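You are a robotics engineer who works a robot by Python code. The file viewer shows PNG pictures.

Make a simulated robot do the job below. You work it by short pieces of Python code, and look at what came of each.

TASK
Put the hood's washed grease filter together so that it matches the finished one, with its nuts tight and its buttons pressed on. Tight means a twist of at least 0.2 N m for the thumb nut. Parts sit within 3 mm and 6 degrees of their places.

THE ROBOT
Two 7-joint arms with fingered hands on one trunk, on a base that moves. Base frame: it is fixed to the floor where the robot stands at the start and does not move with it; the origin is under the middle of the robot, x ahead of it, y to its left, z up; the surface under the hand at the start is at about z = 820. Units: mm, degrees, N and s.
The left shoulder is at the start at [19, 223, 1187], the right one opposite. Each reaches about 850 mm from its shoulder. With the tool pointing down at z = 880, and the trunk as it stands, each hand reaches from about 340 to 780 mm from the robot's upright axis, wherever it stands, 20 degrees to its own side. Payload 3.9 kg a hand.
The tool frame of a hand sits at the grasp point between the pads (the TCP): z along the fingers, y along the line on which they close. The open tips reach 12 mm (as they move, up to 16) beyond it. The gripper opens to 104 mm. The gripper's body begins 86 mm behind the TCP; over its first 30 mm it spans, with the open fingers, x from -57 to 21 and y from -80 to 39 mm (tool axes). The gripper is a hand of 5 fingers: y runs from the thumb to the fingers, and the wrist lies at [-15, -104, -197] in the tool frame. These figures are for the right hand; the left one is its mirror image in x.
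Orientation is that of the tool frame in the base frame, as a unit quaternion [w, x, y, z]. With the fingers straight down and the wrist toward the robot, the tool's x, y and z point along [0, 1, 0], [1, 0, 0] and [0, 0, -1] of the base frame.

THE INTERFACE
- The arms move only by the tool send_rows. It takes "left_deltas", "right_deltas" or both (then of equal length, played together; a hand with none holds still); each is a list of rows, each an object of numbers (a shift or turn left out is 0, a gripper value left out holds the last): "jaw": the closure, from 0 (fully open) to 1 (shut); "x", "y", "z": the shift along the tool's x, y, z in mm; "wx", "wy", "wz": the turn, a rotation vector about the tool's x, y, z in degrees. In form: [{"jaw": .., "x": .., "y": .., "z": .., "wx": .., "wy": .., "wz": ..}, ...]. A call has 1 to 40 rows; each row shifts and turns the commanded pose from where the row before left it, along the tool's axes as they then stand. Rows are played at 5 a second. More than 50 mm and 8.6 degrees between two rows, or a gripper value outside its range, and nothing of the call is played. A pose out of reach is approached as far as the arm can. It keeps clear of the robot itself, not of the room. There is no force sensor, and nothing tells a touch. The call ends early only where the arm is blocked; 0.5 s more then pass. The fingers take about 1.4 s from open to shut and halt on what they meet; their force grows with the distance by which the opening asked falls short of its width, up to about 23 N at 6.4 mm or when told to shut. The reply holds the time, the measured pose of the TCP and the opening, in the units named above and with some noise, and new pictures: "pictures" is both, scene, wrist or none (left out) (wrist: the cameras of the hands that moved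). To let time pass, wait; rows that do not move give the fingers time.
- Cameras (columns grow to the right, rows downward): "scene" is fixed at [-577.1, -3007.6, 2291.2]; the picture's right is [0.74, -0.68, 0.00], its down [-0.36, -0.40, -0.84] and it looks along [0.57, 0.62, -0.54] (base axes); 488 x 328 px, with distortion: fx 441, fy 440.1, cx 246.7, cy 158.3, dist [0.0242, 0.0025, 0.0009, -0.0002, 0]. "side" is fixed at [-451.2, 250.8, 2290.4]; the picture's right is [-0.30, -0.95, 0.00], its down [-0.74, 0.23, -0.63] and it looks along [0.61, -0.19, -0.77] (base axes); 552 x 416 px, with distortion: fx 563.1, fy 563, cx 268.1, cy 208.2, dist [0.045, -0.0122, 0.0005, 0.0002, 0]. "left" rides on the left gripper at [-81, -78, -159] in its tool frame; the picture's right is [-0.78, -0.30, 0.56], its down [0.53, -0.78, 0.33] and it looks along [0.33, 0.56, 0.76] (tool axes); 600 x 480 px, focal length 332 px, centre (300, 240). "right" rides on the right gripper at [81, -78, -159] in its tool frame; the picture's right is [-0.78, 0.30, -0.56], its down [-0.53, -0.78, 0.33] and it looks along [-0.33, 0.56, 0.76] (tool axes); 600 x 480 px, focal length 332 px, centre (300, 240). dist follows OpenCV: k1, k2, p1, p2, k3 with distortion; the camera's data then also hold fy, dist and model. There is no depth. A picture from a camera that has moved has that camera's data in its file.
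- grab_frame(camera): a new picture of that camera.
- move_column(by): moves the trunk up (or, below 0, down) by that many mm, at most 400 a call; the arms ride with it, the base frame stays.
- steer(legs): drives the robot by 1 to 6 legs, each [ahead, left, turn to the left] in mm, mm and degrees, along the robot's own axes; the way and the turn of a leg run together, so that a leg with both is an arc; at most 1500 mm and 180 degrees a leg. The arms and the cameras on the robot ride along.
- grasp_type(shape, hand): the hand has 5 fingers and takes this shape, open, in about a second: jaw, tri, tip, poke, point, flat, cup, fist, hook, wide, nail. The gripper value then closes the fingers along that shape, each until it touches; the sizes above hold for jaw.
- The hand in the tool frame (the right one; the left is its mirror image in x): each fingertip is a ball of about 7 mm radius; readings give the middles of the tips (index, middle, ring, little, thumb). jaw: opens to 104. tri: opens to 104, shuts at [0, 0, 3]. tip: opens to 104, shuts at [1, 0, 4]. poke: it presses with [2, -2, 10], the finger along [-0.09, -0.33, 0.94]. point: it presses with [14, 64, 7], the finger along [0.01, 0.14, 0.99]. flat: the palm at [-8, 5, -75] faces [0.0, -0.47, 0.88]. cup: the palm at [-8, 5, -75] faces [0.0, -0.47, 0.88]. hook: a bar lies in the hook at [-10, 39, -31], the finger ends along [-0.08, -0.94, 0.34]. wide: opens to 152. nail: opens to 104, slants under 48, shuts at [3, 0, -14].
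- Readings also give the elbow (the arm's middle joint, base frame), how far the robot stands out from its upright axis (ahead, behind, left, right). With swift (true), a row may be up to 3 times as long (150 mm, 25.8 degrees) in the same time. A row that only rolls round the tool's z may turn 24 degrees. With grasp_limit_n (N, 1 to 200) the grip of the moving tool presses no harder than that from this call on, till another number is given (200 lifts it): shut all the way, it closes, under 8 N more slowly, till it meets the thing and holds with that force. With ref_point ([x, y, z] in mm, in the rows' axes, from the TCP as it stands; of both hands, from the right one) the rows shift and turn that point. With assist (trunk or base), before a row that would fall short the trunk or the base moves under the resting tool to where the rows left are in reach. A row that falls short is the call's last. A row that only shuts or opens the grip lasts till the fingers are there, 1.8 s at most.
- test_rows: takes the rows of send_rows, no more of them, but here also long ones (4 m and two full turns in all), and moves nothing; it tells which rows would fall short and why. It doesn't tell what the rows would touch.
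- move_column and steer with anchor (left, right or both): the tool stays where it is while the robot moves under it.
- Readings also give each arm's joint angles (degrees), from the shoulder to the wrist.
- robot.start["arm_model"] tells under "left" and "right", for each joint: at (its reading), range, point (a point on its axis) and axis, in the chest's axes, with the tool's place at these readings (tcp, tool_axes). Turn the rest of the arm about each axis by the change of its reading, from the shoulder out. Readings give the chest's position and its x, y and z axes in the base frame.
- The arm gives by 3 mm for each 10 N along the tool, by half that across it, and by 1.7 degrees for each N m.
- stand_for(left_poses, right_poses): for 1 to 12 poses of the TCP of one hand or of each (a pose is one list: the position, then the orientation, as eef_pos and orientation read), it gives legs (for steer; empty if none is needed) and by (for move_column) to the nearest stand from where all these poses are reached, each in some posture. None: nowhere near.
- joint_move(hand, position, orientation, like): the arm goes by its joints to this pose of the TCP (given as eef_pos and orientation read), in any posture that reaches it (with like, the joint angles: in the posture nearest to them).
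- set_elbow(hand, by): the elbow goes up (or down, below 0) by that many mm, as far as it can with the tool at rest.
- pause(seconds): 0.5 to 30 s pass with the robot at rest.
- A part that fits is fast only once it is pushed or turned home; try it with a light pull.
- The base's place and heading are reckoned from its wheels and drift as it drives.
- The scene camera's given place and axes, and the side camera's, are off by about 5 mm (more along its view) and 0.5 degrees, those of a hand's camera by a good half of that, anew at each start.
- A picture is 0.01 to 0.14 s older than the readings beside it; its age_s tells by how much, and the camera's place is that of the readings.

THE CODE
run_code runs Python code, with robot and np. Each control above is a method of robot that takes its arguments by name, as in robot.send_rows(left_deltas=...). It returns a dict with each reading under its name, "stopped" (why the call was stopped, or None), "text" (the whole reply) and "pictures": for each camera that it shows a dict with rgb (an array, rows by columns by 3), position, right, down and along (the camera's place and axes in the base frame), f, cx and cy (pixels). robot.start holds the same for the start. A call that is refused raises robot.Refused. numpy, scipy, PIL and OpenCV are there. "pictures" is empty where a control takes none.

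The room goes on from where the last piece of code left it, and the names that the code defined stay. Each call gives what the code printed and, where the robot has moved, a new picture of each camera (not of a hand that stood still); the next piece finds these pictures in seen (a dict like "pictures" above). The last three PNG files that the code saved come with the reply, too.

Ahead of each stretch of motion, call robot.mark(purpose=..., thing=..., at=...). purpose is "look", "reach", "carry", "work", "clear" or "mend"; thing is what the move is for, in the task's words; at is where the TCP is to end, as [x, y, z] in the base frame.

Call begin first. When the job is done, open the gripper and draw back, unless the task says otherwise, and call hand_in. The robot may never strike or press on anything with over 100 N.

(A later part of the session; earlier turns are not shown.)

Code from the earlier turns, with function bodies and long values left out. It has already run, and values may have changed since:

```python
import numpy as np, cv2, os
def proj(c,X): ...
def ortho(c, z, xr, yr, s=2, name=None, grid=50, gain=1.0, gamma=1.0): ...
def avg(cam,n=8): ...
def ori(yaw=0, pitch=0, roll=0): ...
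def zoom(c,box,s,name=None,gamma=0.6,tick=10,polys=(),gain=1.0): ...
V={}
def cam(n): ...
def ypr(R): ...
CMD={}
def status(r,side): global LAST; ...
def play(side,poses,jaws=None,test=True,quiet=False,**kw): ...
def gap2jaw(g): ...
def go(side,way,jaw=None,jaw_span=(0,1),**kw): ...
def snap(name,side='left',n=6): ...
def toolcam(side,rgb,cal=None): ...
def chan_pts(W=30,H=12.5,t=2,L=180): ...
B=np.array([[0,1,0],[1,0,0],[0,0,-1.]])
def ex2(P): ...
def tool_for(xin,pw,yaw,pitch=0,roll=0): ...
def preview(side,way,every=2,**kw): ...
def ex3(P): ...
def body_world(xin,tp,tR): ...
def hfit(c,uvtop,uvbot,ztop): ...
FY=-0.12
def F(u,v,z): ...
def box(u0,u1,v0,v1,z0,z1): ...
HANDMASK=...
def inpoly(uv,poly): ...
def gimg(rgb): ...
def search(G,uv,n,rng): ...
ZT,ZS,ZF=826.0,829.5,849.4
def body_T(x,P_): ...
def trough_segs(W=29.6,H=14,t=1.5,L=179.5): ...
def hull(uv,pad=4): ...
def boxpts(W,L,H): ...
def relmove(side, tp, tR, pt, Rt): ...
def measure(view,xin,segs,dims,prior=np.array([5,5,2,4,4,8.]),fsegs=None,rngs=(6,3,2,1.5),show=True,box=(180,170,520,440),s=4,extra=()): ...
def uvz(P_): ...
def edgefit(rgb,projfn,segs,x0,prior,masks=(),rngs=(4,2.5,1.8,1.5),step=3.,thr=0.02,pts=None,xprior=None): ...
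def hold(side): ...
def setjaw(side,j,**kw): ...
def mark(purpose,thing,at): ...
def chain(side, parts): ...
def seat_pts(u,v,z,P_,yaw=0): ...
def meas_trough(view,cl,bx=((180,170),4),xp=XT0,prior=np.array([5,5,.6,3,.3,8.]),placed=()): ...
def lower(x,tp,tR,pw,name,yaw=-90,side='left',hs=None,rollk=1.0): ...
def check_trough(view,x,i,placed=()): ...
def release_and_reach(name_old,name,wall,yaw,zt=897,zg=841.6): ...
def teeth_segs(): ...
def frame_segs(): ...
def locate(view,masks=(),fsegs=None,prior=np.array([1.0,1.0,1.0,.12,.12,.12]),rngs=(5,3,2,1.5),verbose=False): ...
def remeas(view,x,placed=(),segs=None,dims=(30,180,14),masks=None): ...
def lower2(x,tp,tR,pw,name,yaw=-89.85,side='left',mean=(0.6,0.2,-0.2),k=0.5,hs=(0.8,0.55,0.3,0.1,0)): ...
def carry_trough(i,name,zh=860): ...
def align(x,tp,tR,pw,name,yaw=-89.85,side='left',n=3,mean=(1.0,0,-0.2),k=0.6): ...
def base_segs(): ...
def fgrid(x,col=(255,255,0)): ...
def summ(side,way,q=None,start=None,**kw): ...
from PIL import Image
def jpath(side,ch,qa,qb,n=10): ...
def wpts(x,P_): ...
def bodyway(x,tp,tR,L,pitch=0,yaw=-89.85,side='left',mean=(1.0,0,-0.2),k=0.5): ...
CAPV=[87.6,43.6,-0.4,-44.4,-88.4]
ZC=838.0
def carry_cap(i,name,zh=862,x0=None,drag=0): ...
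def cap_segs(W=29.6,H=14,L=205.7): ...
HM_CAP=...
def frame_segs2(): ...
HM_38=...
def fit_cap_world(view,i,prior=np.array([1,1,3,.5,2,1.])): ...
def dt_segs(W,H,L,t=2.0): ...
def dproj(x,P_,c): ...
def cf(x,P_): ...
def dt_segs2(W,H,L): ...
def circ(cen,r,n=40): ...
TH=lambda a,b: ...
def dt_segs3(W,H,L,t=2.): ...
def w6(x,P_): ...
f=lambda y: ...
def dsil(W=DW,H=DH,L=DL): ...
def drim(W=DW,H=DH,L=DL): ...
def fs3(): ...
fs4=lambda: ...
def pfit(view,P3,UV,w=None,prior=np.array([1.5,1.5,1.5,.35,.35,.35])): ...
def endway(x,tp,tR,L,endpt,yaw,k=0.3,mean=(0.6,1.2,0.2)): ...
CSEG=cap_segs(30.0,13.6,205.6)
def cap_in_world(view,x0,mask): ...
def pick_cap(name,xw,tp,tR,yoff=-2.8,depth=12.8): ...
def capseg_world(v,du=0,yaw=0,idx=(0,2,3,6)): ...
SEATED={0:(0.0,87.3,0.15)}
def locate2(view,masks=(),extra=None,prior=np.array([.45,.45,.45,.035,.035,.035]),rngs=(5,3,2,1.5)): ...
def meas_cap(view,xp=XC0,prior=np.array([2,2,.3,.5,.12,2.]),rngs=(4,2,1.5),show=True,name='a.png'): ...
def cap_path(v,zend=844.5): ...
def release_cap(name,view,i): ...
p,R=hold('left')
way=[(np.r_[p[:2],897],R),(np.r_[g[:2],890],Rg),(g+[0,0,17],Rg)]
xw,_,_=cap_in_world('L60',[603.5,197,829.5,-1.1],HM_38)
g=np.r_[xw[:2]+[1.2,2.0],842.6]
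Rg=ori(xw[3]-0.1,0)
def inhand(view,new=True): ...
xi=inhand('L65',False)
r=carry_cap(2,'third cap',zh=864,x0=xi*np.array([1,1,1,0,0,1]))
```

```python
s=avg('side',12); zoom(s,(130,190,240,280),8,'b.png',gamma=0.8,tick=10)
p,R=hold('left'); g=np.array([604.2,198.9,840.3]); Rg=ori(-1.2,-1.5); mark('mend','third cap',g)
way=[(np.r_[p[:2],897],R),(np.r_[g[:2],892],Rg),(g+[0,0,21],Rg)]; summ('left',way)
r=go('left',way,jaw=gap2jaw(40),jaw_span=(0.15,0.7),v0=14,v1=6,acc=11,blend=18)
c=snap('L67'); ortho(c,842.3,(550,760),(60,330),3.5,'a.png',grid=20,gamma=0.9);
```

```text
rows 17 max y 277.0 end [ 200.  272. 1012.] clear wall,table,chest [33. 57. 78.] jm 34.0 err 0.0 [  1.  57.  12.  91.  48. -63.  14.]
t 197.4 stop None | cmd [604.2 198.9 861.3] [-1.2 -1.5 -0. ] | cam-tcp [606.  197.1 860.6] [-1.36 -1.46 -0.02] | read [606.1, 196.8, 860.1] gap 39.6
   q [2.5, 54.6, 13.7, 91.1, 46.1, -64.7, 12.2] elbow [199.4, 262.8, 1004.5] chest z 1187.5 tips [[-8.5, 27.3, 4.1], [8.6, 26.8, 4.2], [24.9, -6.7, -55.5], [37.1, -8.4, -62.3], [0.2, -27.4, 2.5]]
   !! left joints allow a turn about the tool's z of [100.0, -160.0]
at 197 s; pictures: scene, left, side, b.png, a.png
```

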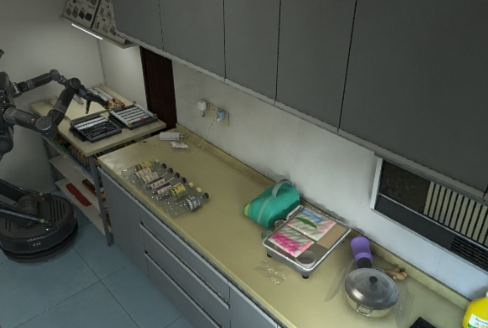

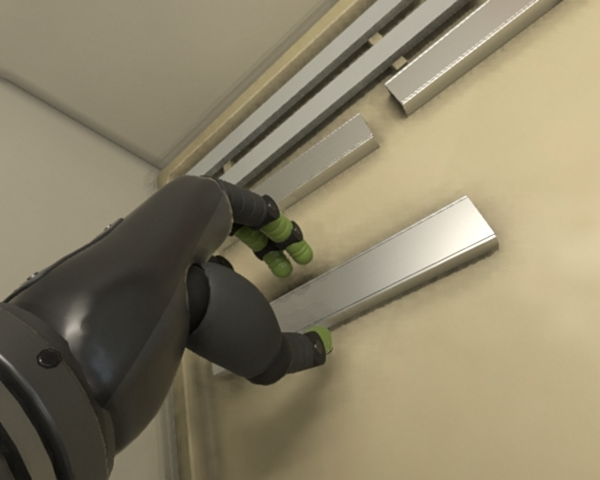

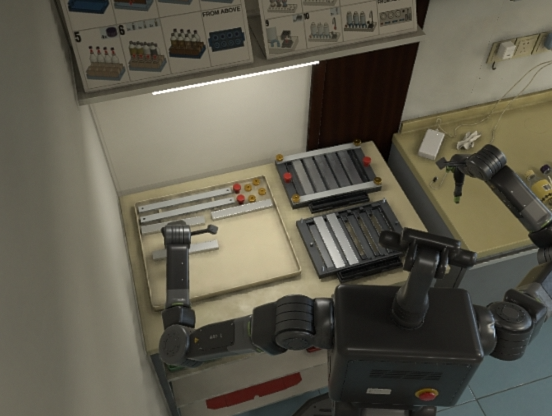

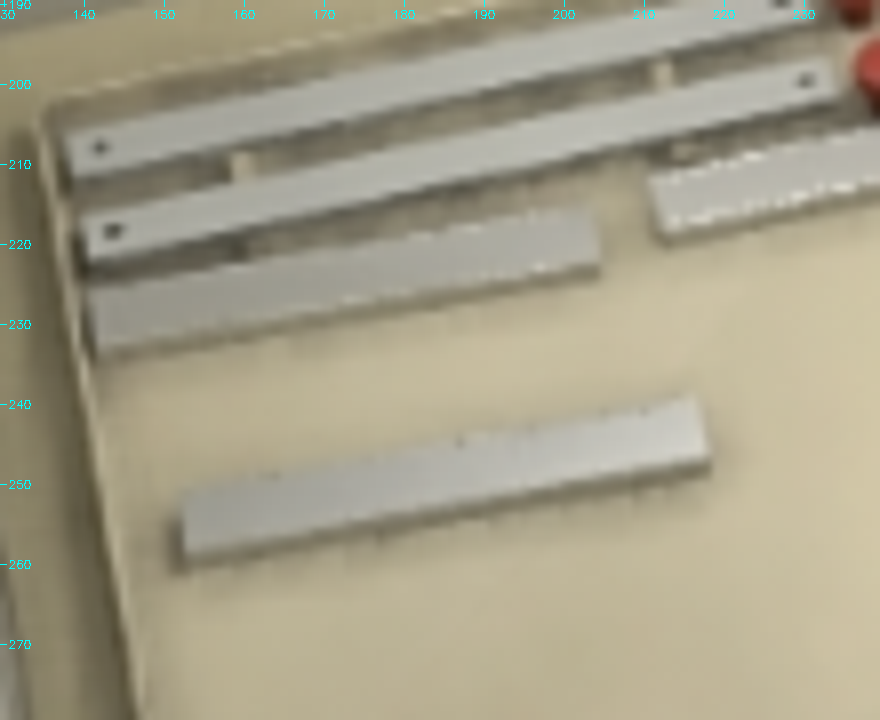

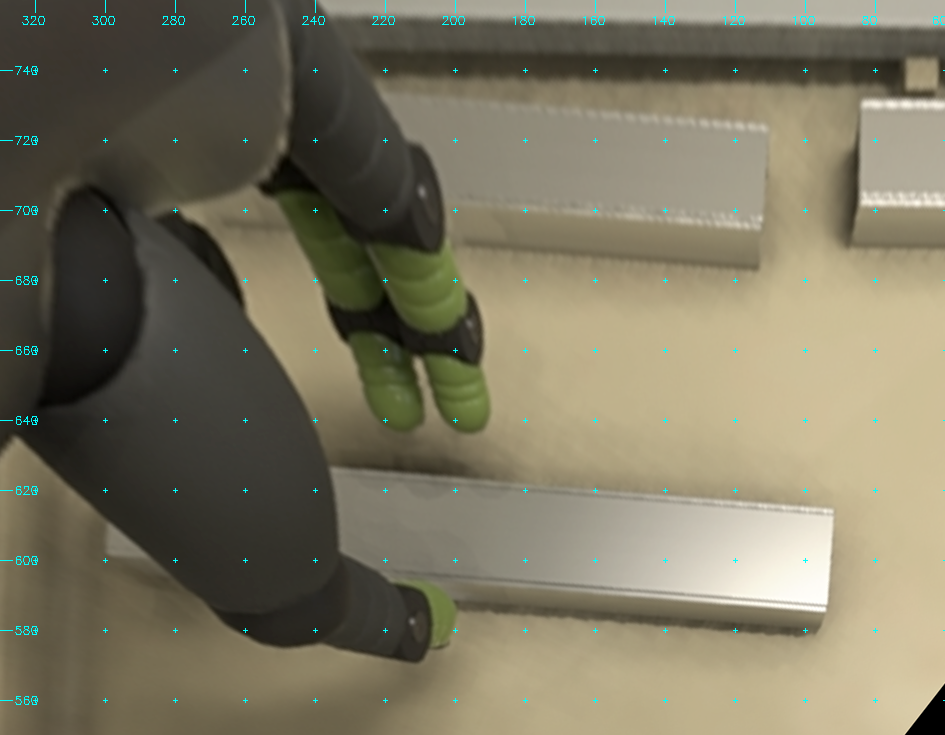

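```python
xw,tp,tR=cap_in_world('L67',[608.5,196,829.5,-4.8],HM_38)
Rg=ori(xw[3]+0.1,-1.5); g=np.r_[CMD['left'][0][:2]+(xw[:2]-tp[:2])+[0.8,0],840.2]; mark('mend','third cap',g)
r=go('left',[(g+[0,0,11],Rg),(g,Rg)],v0=7,v1=2,acc=3,blend=5)
r=setjaw('left',1.0,grasp_limit_n=20)
xi=inhand('L68')
a=zoom(cam('L65'),(255,235,345,350),6,None,gamma=0.7); b=zoom(cam('L68'),(255,235,345,350),6,None,gamma=0.7)
Image.fromarray(np.hstack([a,b])).save('a.png')
```

```text
cap [607.9  195.43 829.6   -4.58] [(67, 0.48), (13, -0.04), (3, 0.19), (55, -0.27)] in tool [-1.6  1.1 31.1] yaw diff -3.22
t 198.7 stop None | cmd [606.9 197.2 840.2] [-4.5 -1.5 -0. ] | cam-tcp [607.5 195.  841.2] [-4.64 -1.4  -0.07] | read [607.3, 196.0, 839.8] gap 39.6
   q [2.6, 53.7, 12.2, 88.2, 48.2, -61.4, 7.1] elbow [202.8, 258.7, 995.0] chest z 1187.5 tips [[-8.5, 27.3, 4.1], [8.6, 26.8, 4.2], [24.9, -6.7, -55.5], [37.1, -8.4, -62.3], [0.2, -27.4, 2.5]]
   !! left joints allow a turn about the tool's z of [90.0, -160.0]
t 199.9 stop None | cmd [606.9 197.2 840.2] [-4.5 -1.5 -0. ] | cam-tcp [607.7 195.2 841.2] [-4.61 -1.4  -0.06] | read [607.4, 196.2, 839.7] gap 27.2
   q [2.6, 53.7, 12.2, 88.2, 48.2, -61.3, 7.1] elbow [199.4, 262.7, 994.9] chest z 1187.5 tips [[-7.8, 19.3, 3.8], [9.3, 19.7, 4.2], [24.7, -6.7, -57.9], [35.7, -7.4, -64.0], [0.2, -20.3, 2.4]]
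   !! left joints allow a turn about the tool's z of [90.0, -160.0]
[-3.100e-01 -1.990e+00  1.081e+01  5.100e-01  1.000e-02 -1.600e-01] [(24, 0.23), (13, -0.09), (12, 0.01), (46, -0.14)]
at 200 s; pictures: scene, left, side, b.png, a.png
```

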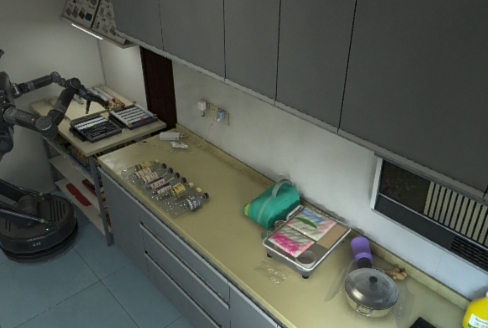

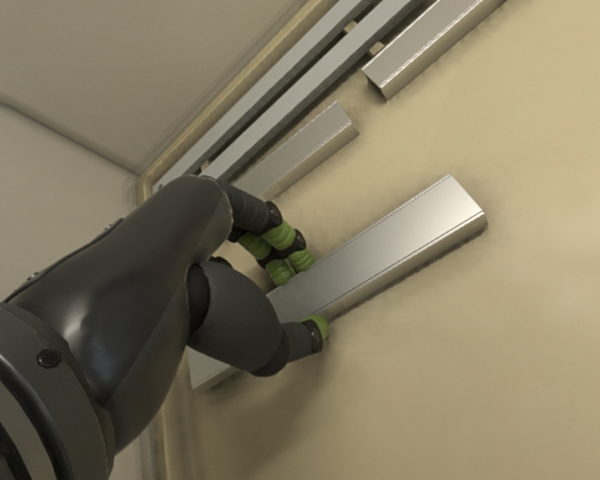

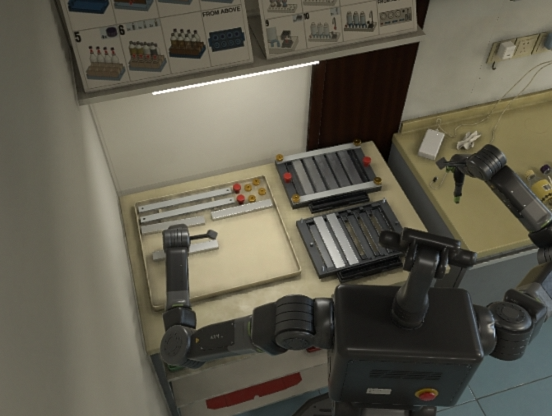

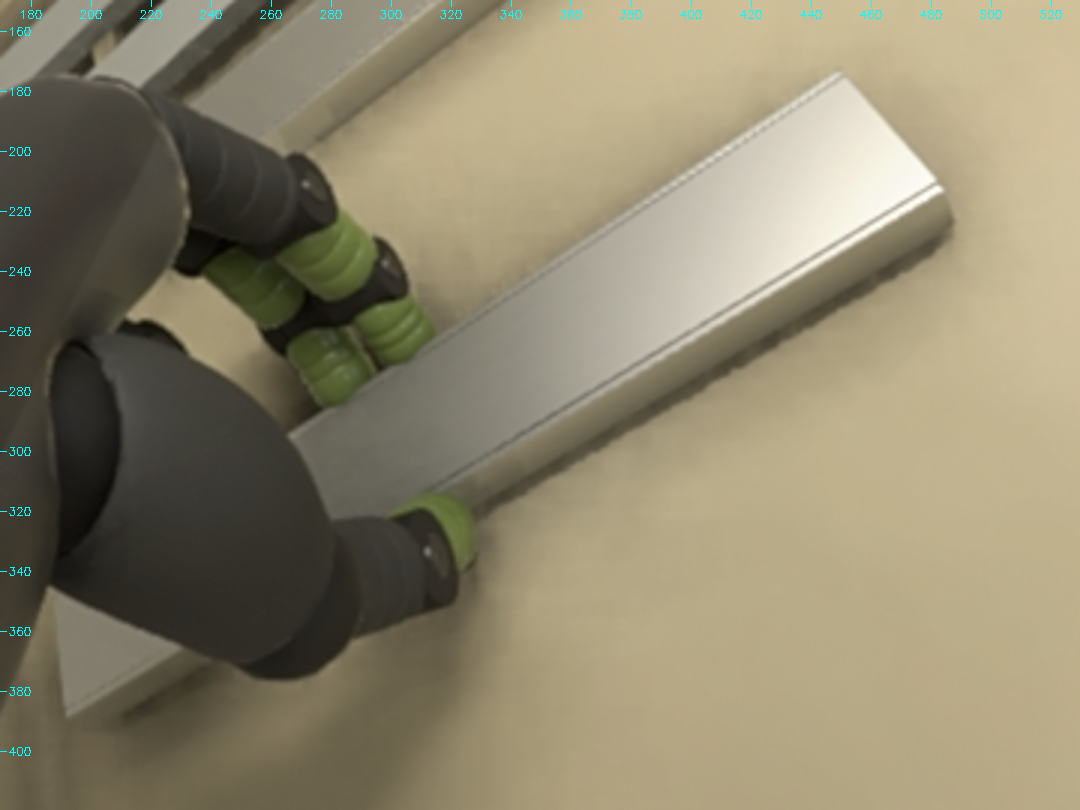

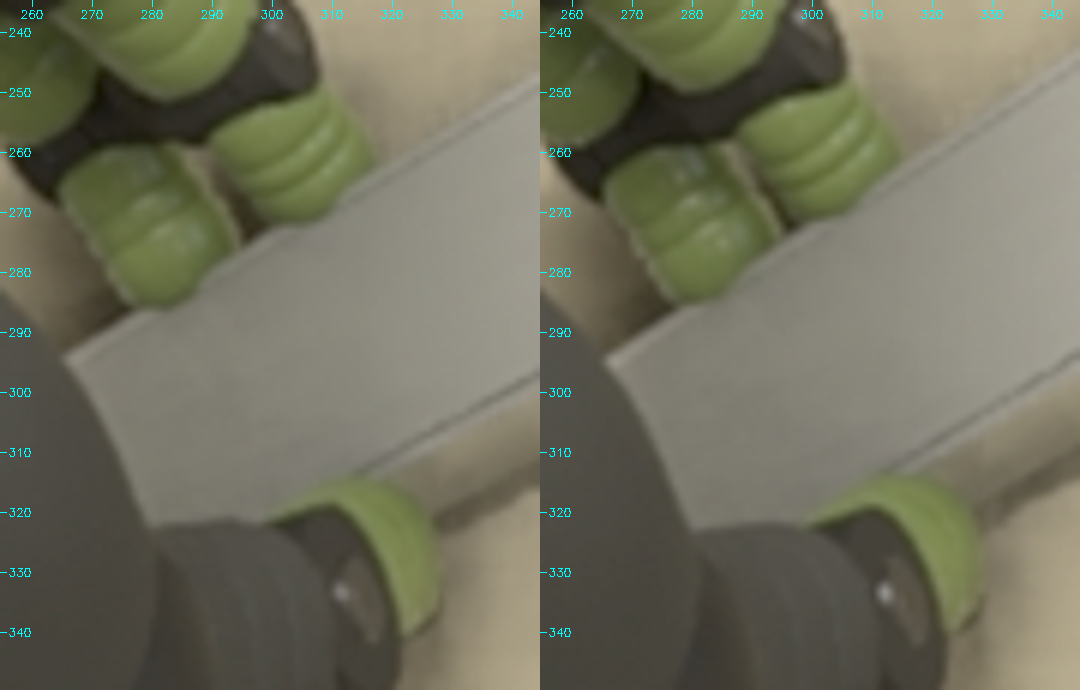

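```python
p,R=hold('left'); pt,Rt=tool_for(xi*np.array([1,1,1,0,0,1]),F(1.0,CAPV[2],864),-89.85+FY); mark('carry','third cap',pt)
r=play('left',[(p+[0,0,h],R) for h in (0,2,6,11,16)])
xi2=inhand('L69')
a=zoom(cam('L68'),(255,235,345,350),6,None,gamma=0.7); b=zoom(cam('L69'),(255,235,345,350),6,None,gamma=0.7)
Image.fromarray(np.hstack([a,b])).save('a.png')
```

```text
t 201.3 stop None | cmd [606.9 197.2 856.2] [-4.5 -1.5 -0. ] | cam-tcp [605.3 194.9 856.2] [-4.6  -1.48 -0.05] | read [606.4, 195.7, 855.8] gap 23.9
   q [2.6, 54.9, 13.2, 89.8, 48.9, -63.2, 8.0] elbow [199.7, 263.2, 1002.1] chest z 1187.5 tips [[-8.0, 18.8, 4.7], [9.3, 19.7, 4.2], [24.8, -4.4, -66.6], [36.8, -6.2, -70.1], [0.7, -20.2, 3.3]]
   !! left joints allow a turn about the tool's z of [100.0, -160.0]
[ 0.27 -0.84 11.56  1.7   0.05  0.15] [(34, 0.57), (13, -0.03), (11, 0.07), (56, -0.46)]
at 201 s; pictures: scene, left, side, b.png, a.png
```

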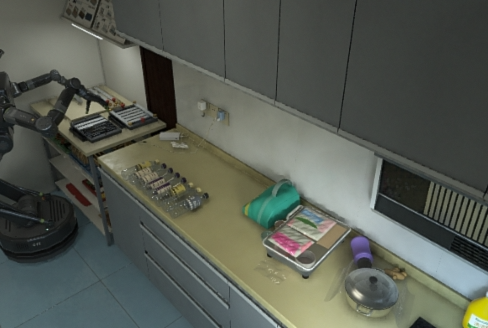

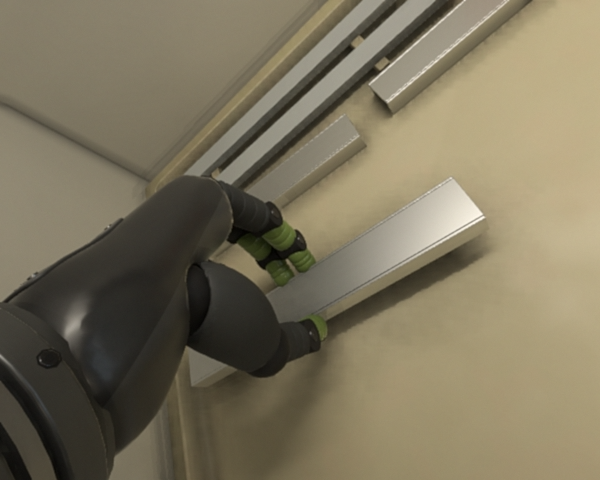

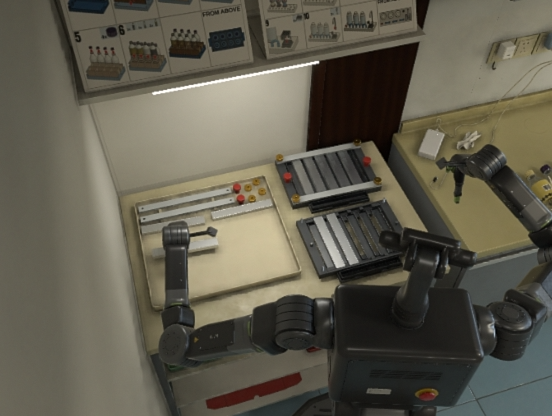

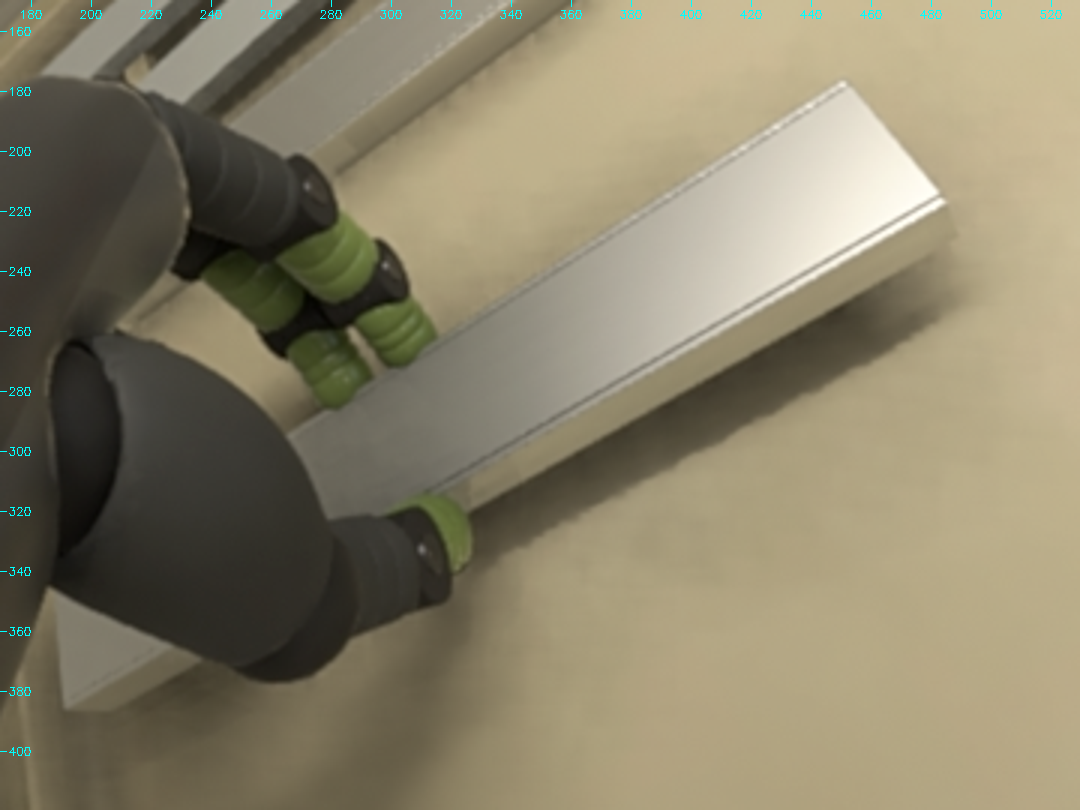

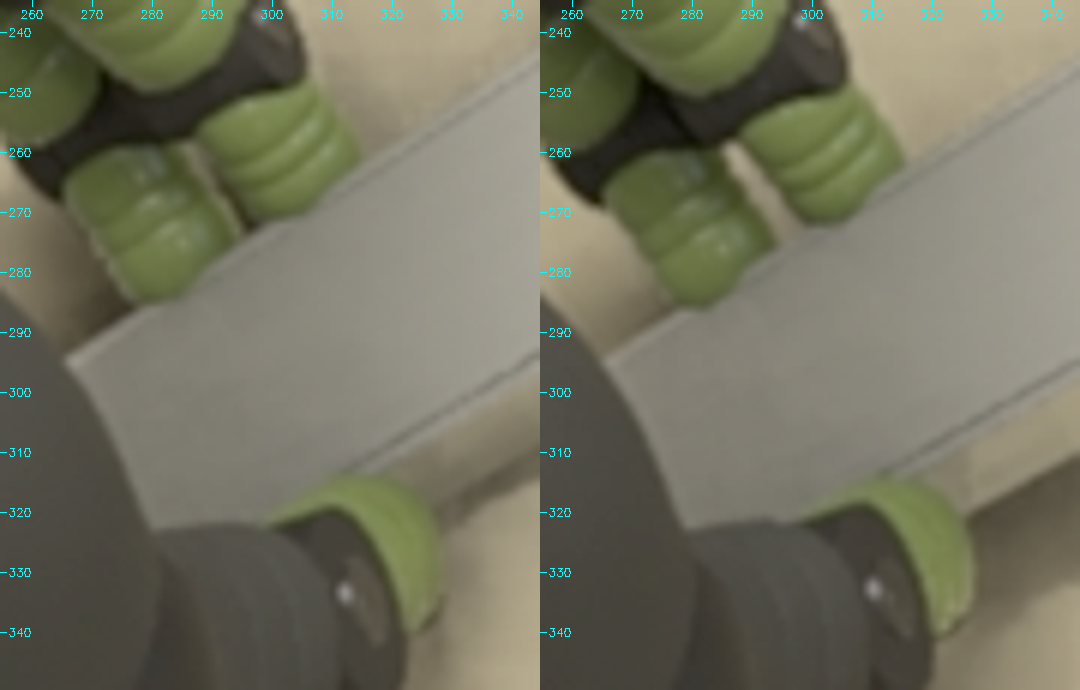

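```python
r=robot.pause(seconds=2); status(r,'left')
xi3=inhand('L70')
a=zoom(cam('L69'),(255,235,345,350),6,None,gamma=0.7); b=zoom(cam('L70'),(255,235,345,350),6,None,gamma=0.7)
Image.fromarray(np.hstack([a,b])).save('a.png')
```

```text
t 203.3 stop None | cmd [606.9 197.2 856.2] [-4.5 -1.5 -0. ] | cam-tcp [605.4 195.1 856.1] [-4.6  -1.47 -0.06] | read [606.5, 196.0, 855.6] gap 23.8
   q [2.6, 54.9, 13.1, 89.7, 48.9, -63.2, 8.0] elbow [199.7, 263.2, 1002.1] chest z 1187.5 tips [[-8.0, 18.8, 4.7], [9.3, 19.7, 4.2], [24.8, -4.4, -66.6], [36.8, -6.2, -70.1], [0.7, -20.2, 3.3]]
[ 0.29 -0.73 11.63  1.54  0.05  0.24] [(34, 0.62), (13, 0.01), (11, 0.08), (55, -0.48)]
at 203 s; pictures: scene, side, b.png, a.png
```

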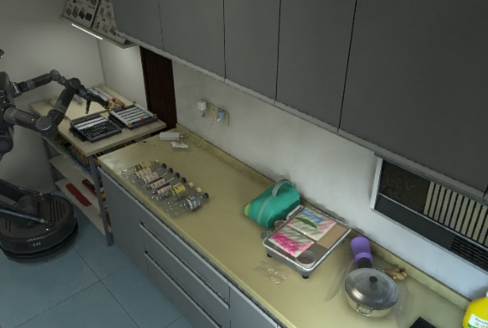

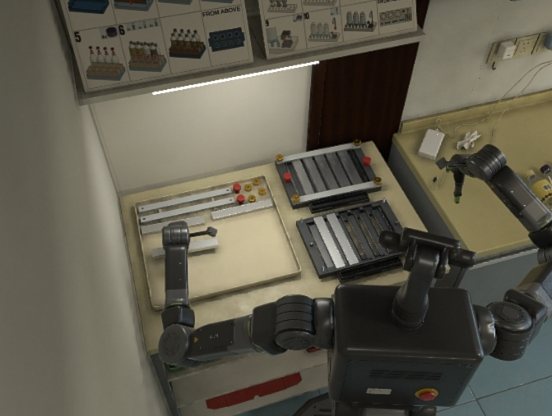

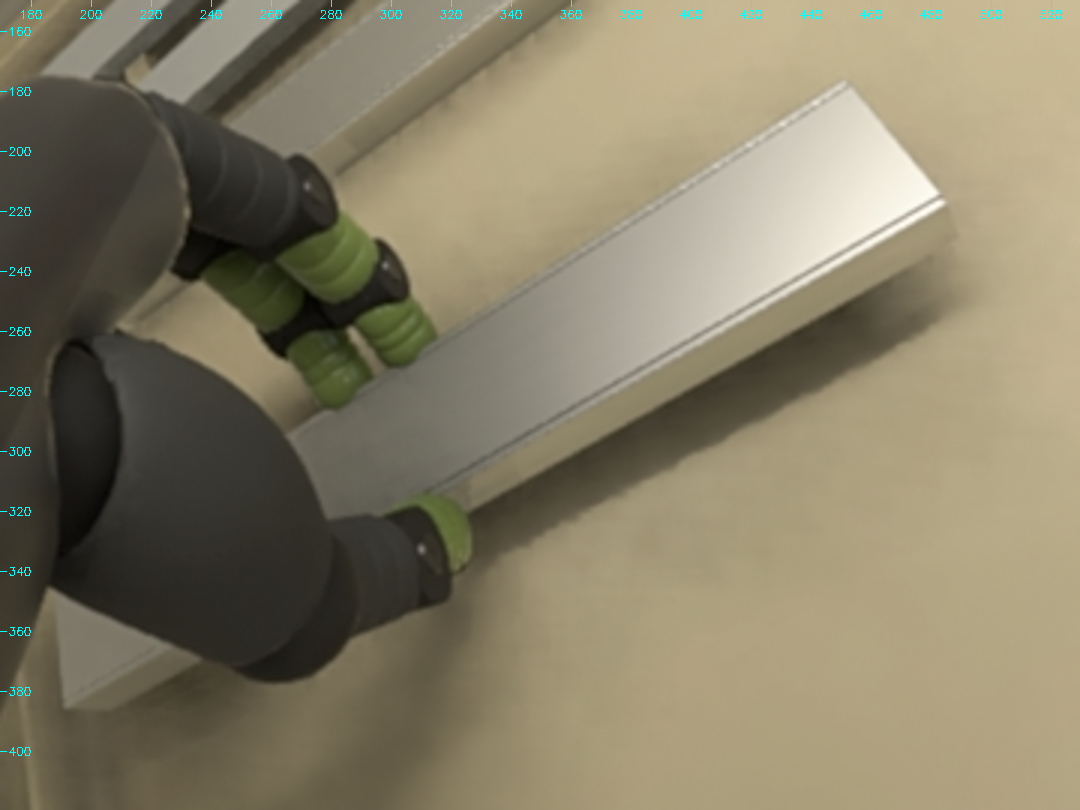

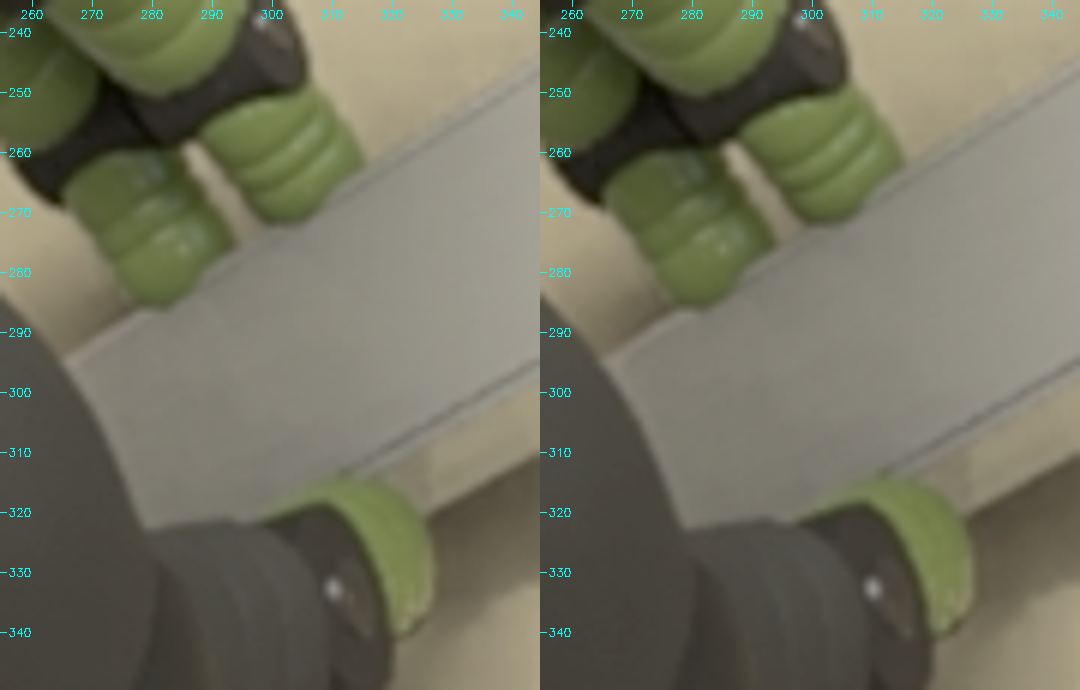

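```python
def carry_cap(i,name,x0,zh=864):
    p,R=hold('left'); pt,Rt=tool_for(x0*np.array([1,1,1,0,0,1]),F(1.0,CAPV[i],zh),-89.85+FY); pt=pt+[1.4,0.5,-0.2]
    mark('carry',name,pt)
    way=[(np.r_[p[:2],896],R),(np.r_[pt[:2],896],Rt),(pt,Rt)]
    summ('left',way)
    return go('left',way,v0=5,acc=6,v1=5,vmax=36,blend=18)
r=carry_cap(2,'third cap',xi3)
assert r['left_finger_gap']>20
c=snap('L71')
xc,tp,tR=meas_cap('L71',xp=xi3)
```

```text
rows 17 max y 272.0 end [345.   6. 983.] clear wall,table,chest [38. 59. 77.] jm 34.0 err 0.0 [ 49.  15. -40.  81.  60. -78. -31.]
t 209.0 stop None | cmd [ 499.2 -333.3  875.4] [-89.7   0.    0. ] | cam-tcp [ 497.5 -333.9  873.6] [-89.92   0.12   0.11] | read [498.3, -335.1, 874.2] gap 23.7
   q [48.8, 15.8, -39.9, 82.0, 59.9, -78.5, -31.0] elbow [344.6, 8.4, 982.3] chest z 1188.1 tips [[-9.4, 18.4, 3.8], [8.2, 19.1, 4.2], [24.8, -4.4, -66.6], [36.8, -6.2, -70.1], [0.7, -20.0, 2.5]]
   !! left joints allow a turn about the tool's z of [80.0, -120.0]
in hand [-0.53 -1.35 10.63  1.44  0.04 -0.67] [(34, -0.22), (63, -0.03), (13, 0.0), (12, 0.03), (55, 0.06)]
cam [ 0.57  0.54 -0.5  -0.19 -0.06 -0.09] [None, None, None, -0.15, -0.02, 0.36, -0.64, -0.09, None, None, 0.01, 0.18, -0.01, 0.3, None, -0.09, 0.11, -1.05] 
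 tool [ 496.8 -333.6  873.5] [-9.011e+01  3.000e-02  6.000e-02] cmd-true [2.4 0.3 1.9]
body [-8.4000e-01  4.5000e-01  8.6289e+02] [-89.44   1.48   0.11]
at 209 s; pictures: scene, left, side, a.png
```

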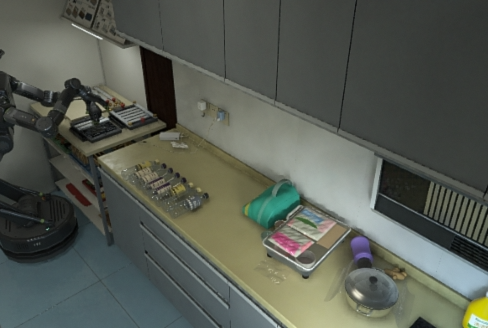

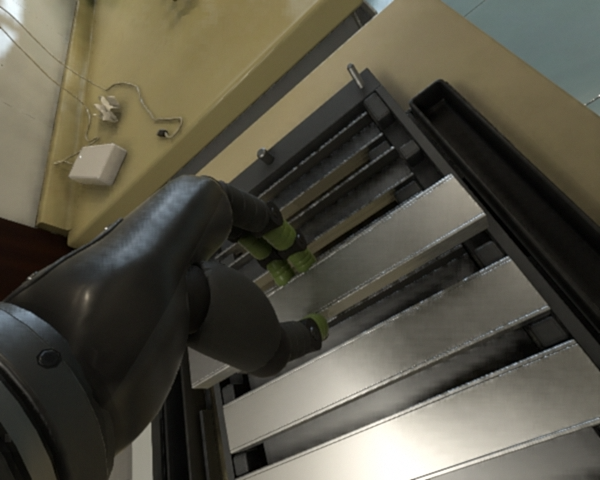

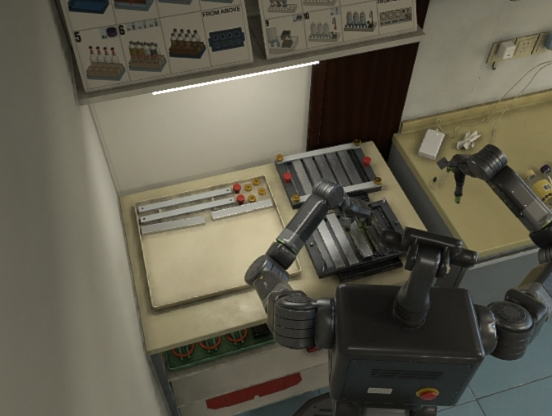

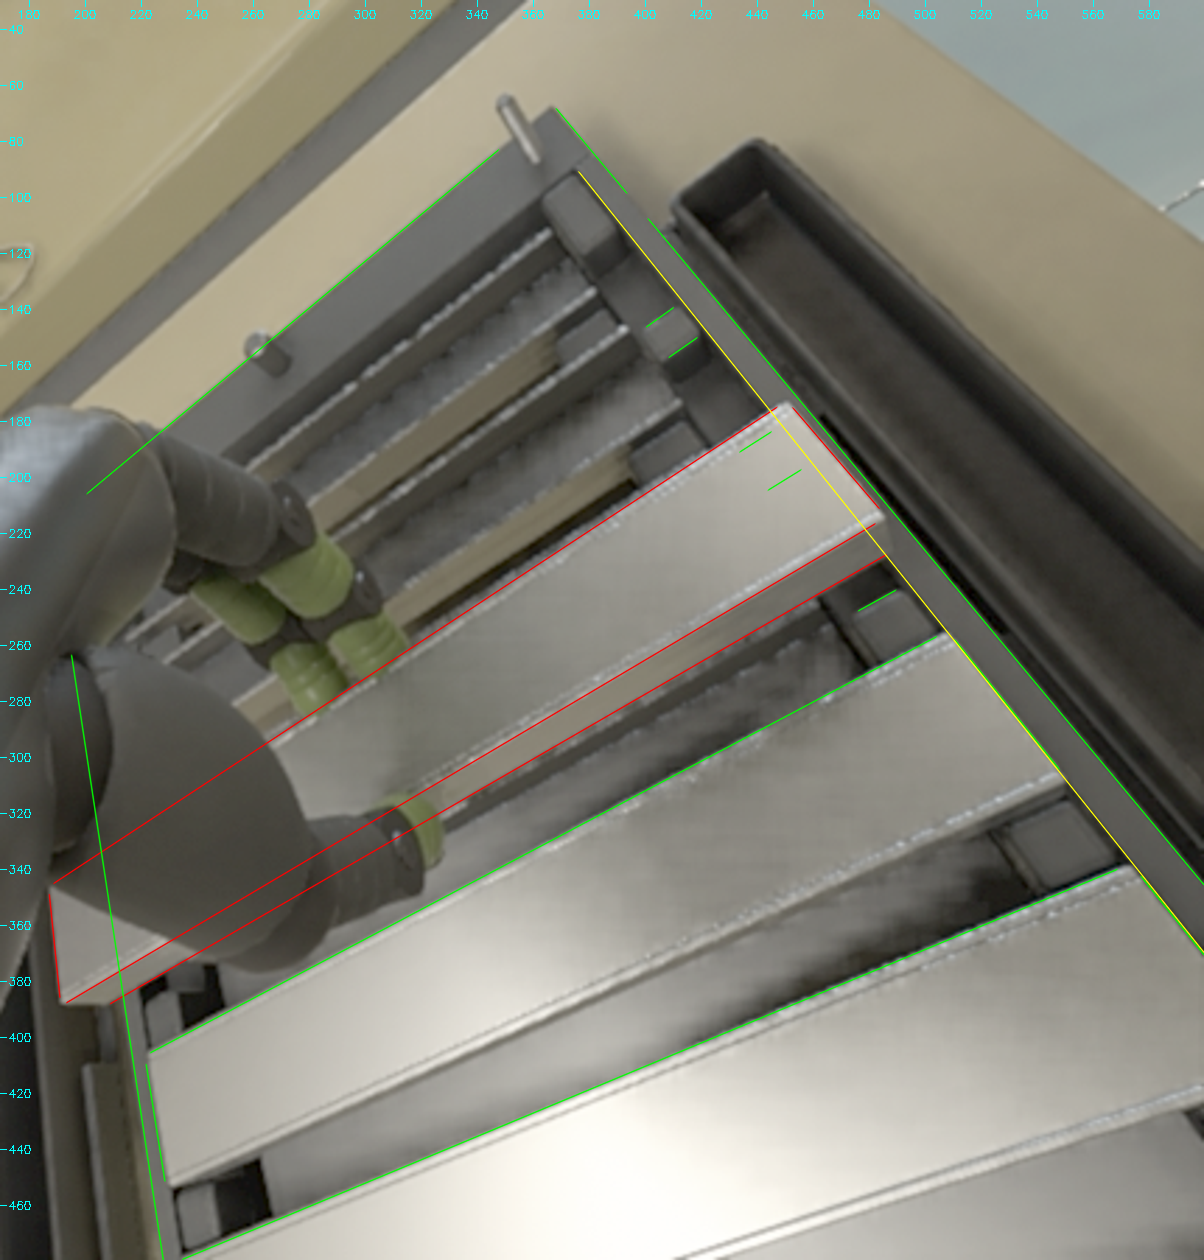

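```python
def seat_cap(i,name,view,xc,tp,tR,v=None,mean=(1.8,0.7,0.3)):
    v=CAPV[i]-0.15 if v is None else v
    ps=bodyway(xc,tp,tR,cap_path(v,844)[(1 if CMD['left'][0][2]<875.8 else 0):],mean=mean,k=0.4,yaw=-89.9,pitch=0.5)
    mark('carry',name,ps[-1][0]); r=play('left',ps); c=snap(view)
    out=meas_cap(view,xp=xc,prior=np.array([2,2,.3,.5,.5,2.]),show=False)
    zoom(cam(view),(170,130,560,440),3,'a.png',gamma=0.55,tick=20,polys=[(np.array(s_),(0,160,255)) for s_ in capseg_world(v)]); return out
xc2,tp,tR=seat_cap(2,'third cap','L72',xc,tp,tR)
```

```text
t 211.0 stop None | cmd [ 499.4 -334.   855.9] [-90.3  -1.   -0.1] | cam-tcp [ 498.8 -333.7  854.1] [-90.37  -0.65   0.38] | read [496.8, -335.2, 853.8] gap 23.6
   q [47.0, 15.9, -40.0, 80.8, 59.8, -75.8, -33.5] elbow [341.6, 13.3, 974.9] chest z 1188.1 tips [[-9.4, 18.4, 3.8], [8.2, 19.1, 4.2], [24.8, -4.4, -66.6], [36.8, -6.2, -70.1], [0.7, -20.0, 2.5]]
   !! left joints allow a turn about the tool's z of [70.0, -130.0]
in hand [ 0.06 -1.45 10.53  1.05  0.73  0.52] [(42, -0.16), (62, 0.01), (13, 0.04), (0, None), (63, 0.04)]
cam [ 0.7  -0.7  -0.73 -0.29 -0.05  0.02] [None, None, None, -0.18, 0.05, 0.45, -0.3, None, 0.14, None, 0.05, 0.08, -0.02, 0.46, None, -0.15, 0.22, -1.52] 
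 tool [ 497.  -334.4  854.6] [-90.53  -0.85   0.25] cmd-true [2.4 0.4 1.3]
body [ 0.0000e+00 -4.2000e-01  8.4405e+02] [-91.04   0.21   0.98]
at 211 s; pictures: scene, left, side, a.png
```

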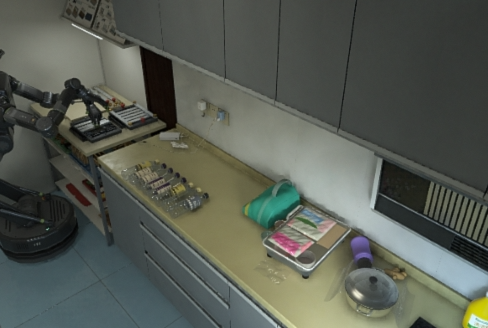

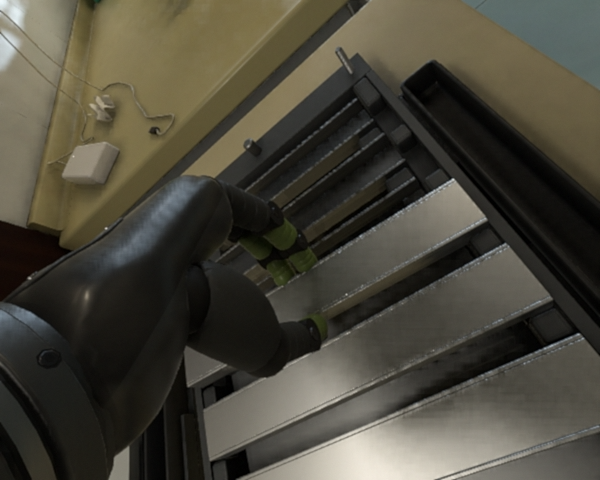

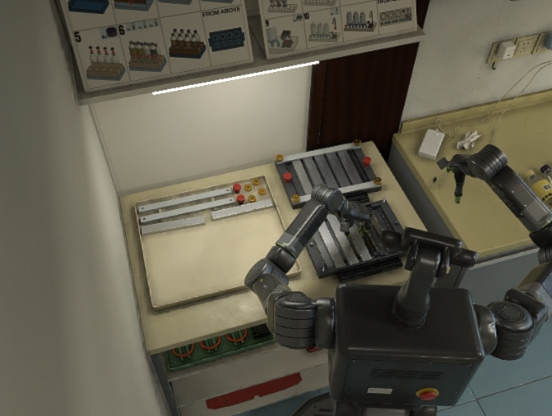

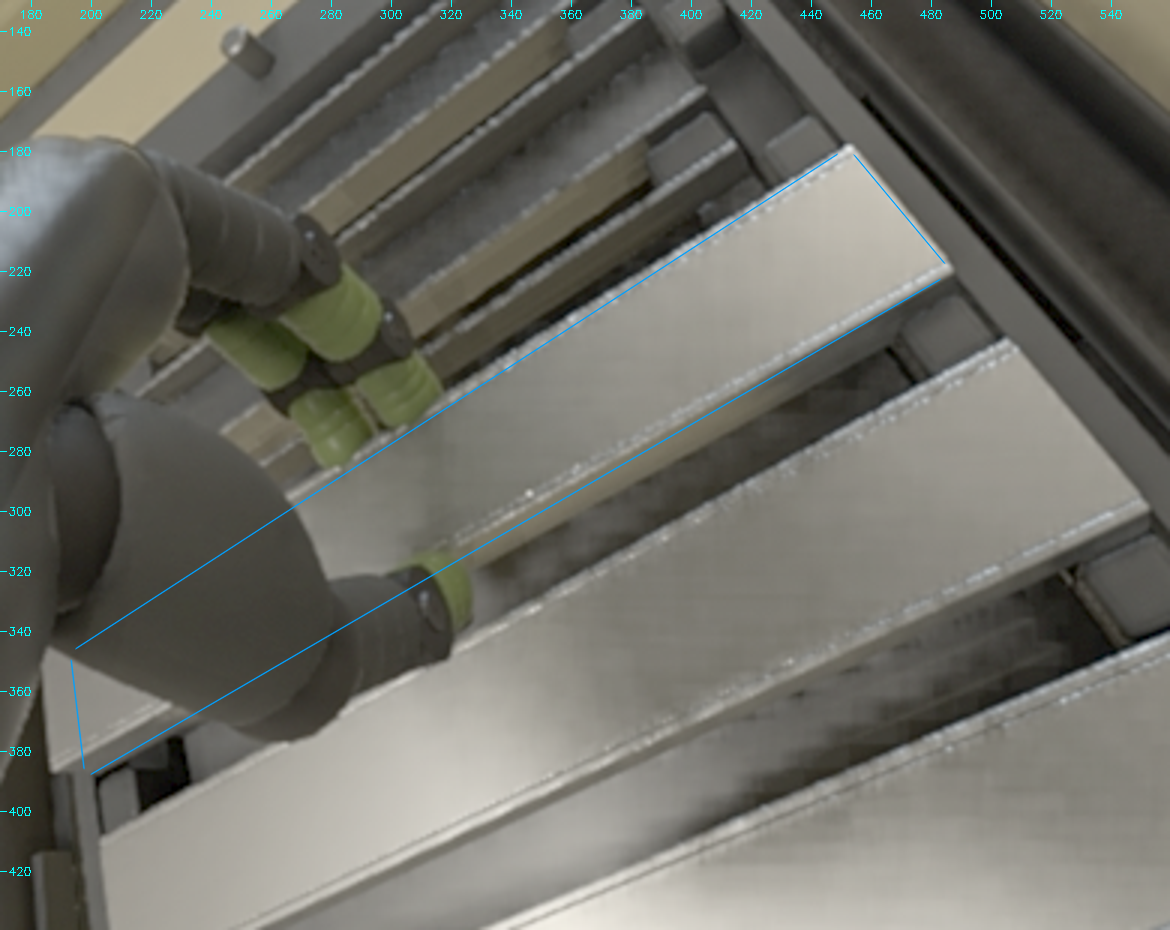

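```python
c=cam('L72')
pol=[(np.array([F(103.5,-60,ZF),F(103.5,60,ZF)]),(255,255,0))]+[(np.array([F(91.5,v_,848.4),F(103,v_,848.4)]),(0,255,0)) for v_ in (15.7,27.7,-16.3)]
zoom(c,(175,335,255,425),10,'a.png',gamma=0.55,tick=10,polys=pol)
zoom(c,(410,155,520,265),8,'b.png',gamma=0.55,tick=10,polys=[(np.array([F(-91.5,v_,848.4),F(-103,v_,848.4)]),(0,255,0)) for v_ in (15.7,27.7,-16.3,-28.3)])
tc=toolcam('left',V['L72']['rgb'])
x,info=edgefit(tc['rgb'],lambda x,P_:proj(tc,body_T(x,P_)),CSEG[:4]+CSEG[5:],xc2+[0,0,0,0,1.5,0],np.array([2,2,.3,.5,2,2.]),[HM_CAP],step=2,rngs=(4,2,1.5)); print(x.round(2),info)
pw,a=body_world(x,tp,tR); print(uvz(pw),a.round(2),'near end',uvz(body_T(x,[[0,-102.8,0]])[0]@tR.T+tp),'far end',uvz(body_T(x,[[0,102.8,0]])[0]@tR.T+tp)); xc3=x
```

```text
[ 0.11 -1.54  9.92  0.74  1.73  0.18] [(42, -0.16), (62, 0.14), (13, 0.01), (8, 0.08), (4, -0.61), (64, 0.2)]
[ 4.0000e-02 -3.1000e-01  8.4467e+02] [-90.7   -0.1    1.98] near end [-1.0269e+02  7.1000e-01  8.4112e+02] far end [102.78  -1.34 848.22]
at 211 s; pictures: a.png, b.png
```

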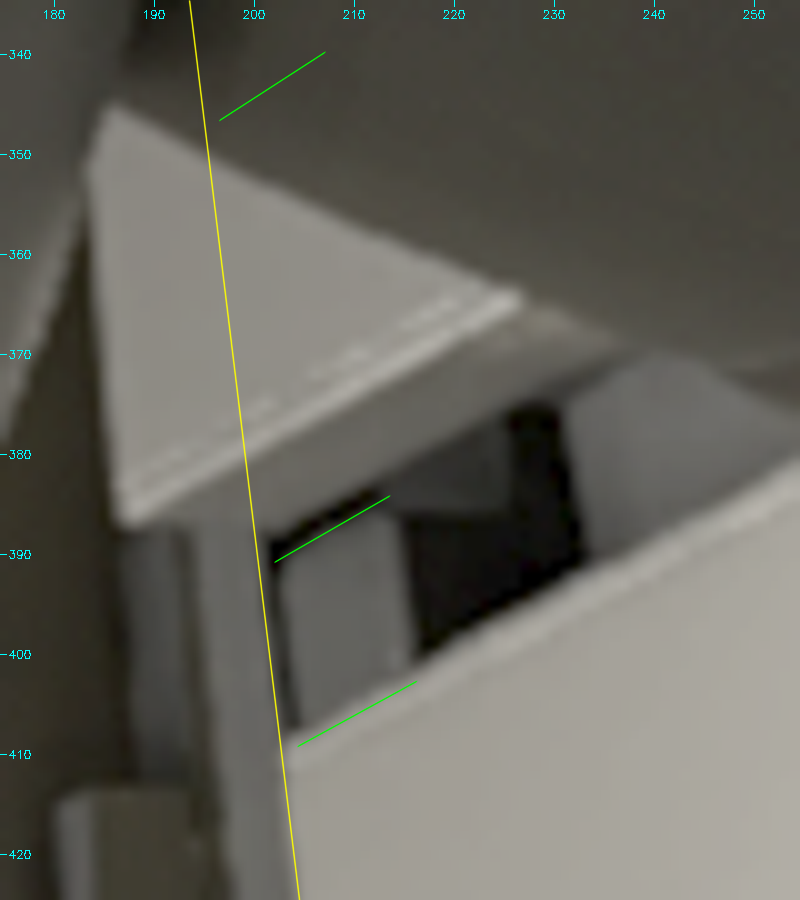

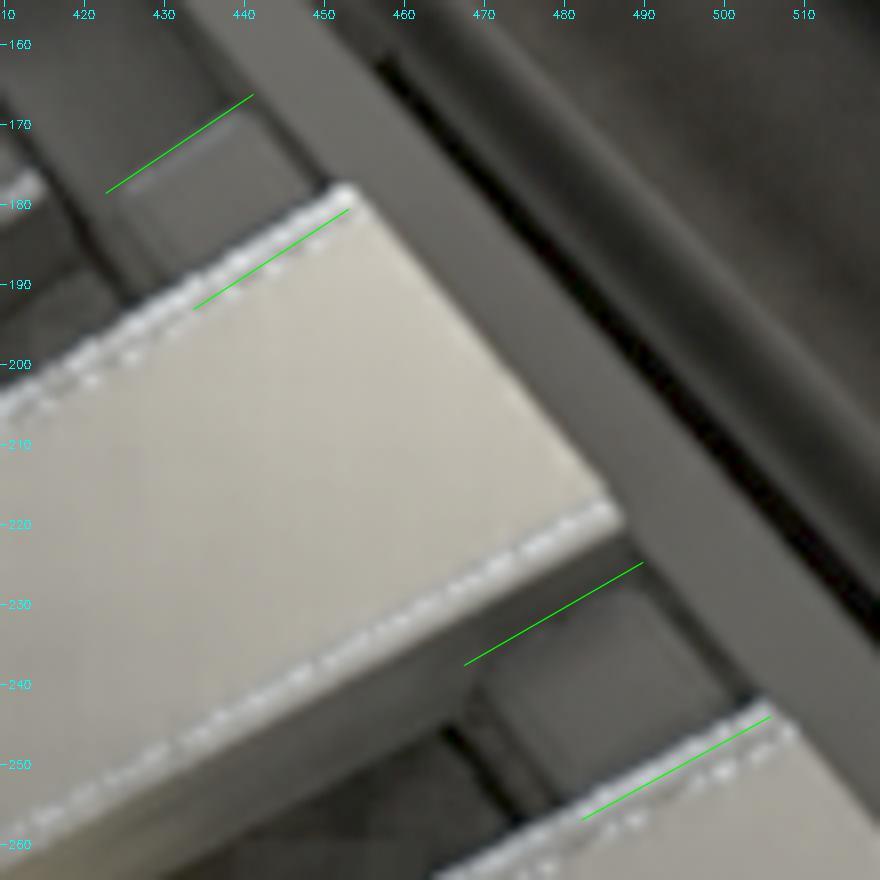

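```python
ps=bodyway(xc3,tp,tR,[(-0.3,-0.3,845.6,2.2),(-0.6,-0.2,845.2,1.4),(-0.6,-0.3,844.3,0.2),(-0.3,-0.3,843.6,-0.2)],k=0,yaw=-89.75,pitch=0)
for p,R in ps: print(p.round(1),ypr(R).round(2))
mark('mend','third cap',ps[-1][0]); r=play('left',ps); c=snap('L73')
xc2,tp,tR=meas_cap('L73',xp=xc3,prior=np.array([2,2,.3,.5,1.5,2.]),show=False)
zoom(cam('L73'),(170,130,560,440),3,'a.png',gamma=0.55,tick=20,polys=[(np.array(s_),(0,160,255)) for s_ in capseg_world(-0.5)]);
```

```text
[ 499.  -334.   856.8] [-89.49  -0.87   0.11]
[ 498.9 -333.9  856.4] [-89.48  -0.87  -0.69]
[ 499.1 -334.   855.5] [-89.46  -0.86  -1.89]
[ 499.5 -334.   854.8] [-89.45  -0.86  -2.29]
t 212.3 stop None | cmd [ 499.5 -334.   854.8] [-89.5  -0.9  -2.3] | cam-tcp [ 498.7 -334.2  853.1] [-89.68  -0.71  -1.92] | read [498.8, -333.3, 852.1] gap 23.2
   q [47.4, 15.3, -39.5, 78.9, 61.2, -76.5, -33.3] elbow [340.4, 8.1, 976.4] chest z 1188.1 tips [[-9.4, 18.4, 3.8], [7.5, 18.6, 3.7], [24.8, -4.4, -66.6], [36.8, -6.2, -70.1], [0.7, -20.0, 2.5]]
   !! left joints allow a turn about the tool's z of [70.0, -130.0]
in hand [ 0.15 -1.81  9.92  0.61  1.65  0.45] [(42, -0.07), (59, -0.0), (13, -0.02), (8, -0.01), (63, 0.04)]
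cam [ 0.78 -0.73 -0.74 -0.26 -0.06 -0.02] [None, None, None, -0.19, 0.02, 0.47, -0.3, None, 0.33, None, 0.09, 0.14, 0.01, 0.46, None, -0.14, 0.2, -1.54] 
 tool [ 497.  -334.8  853.5] [-89.85  -0.87  -2.04] cmd-true [2.5 0.8 1.3]
body [-3.500e-01 -4.400e-01  8.436e+02] [-90.32  -0.27  -0.39]
at 212 s; pictures: scene, side, a.png
```

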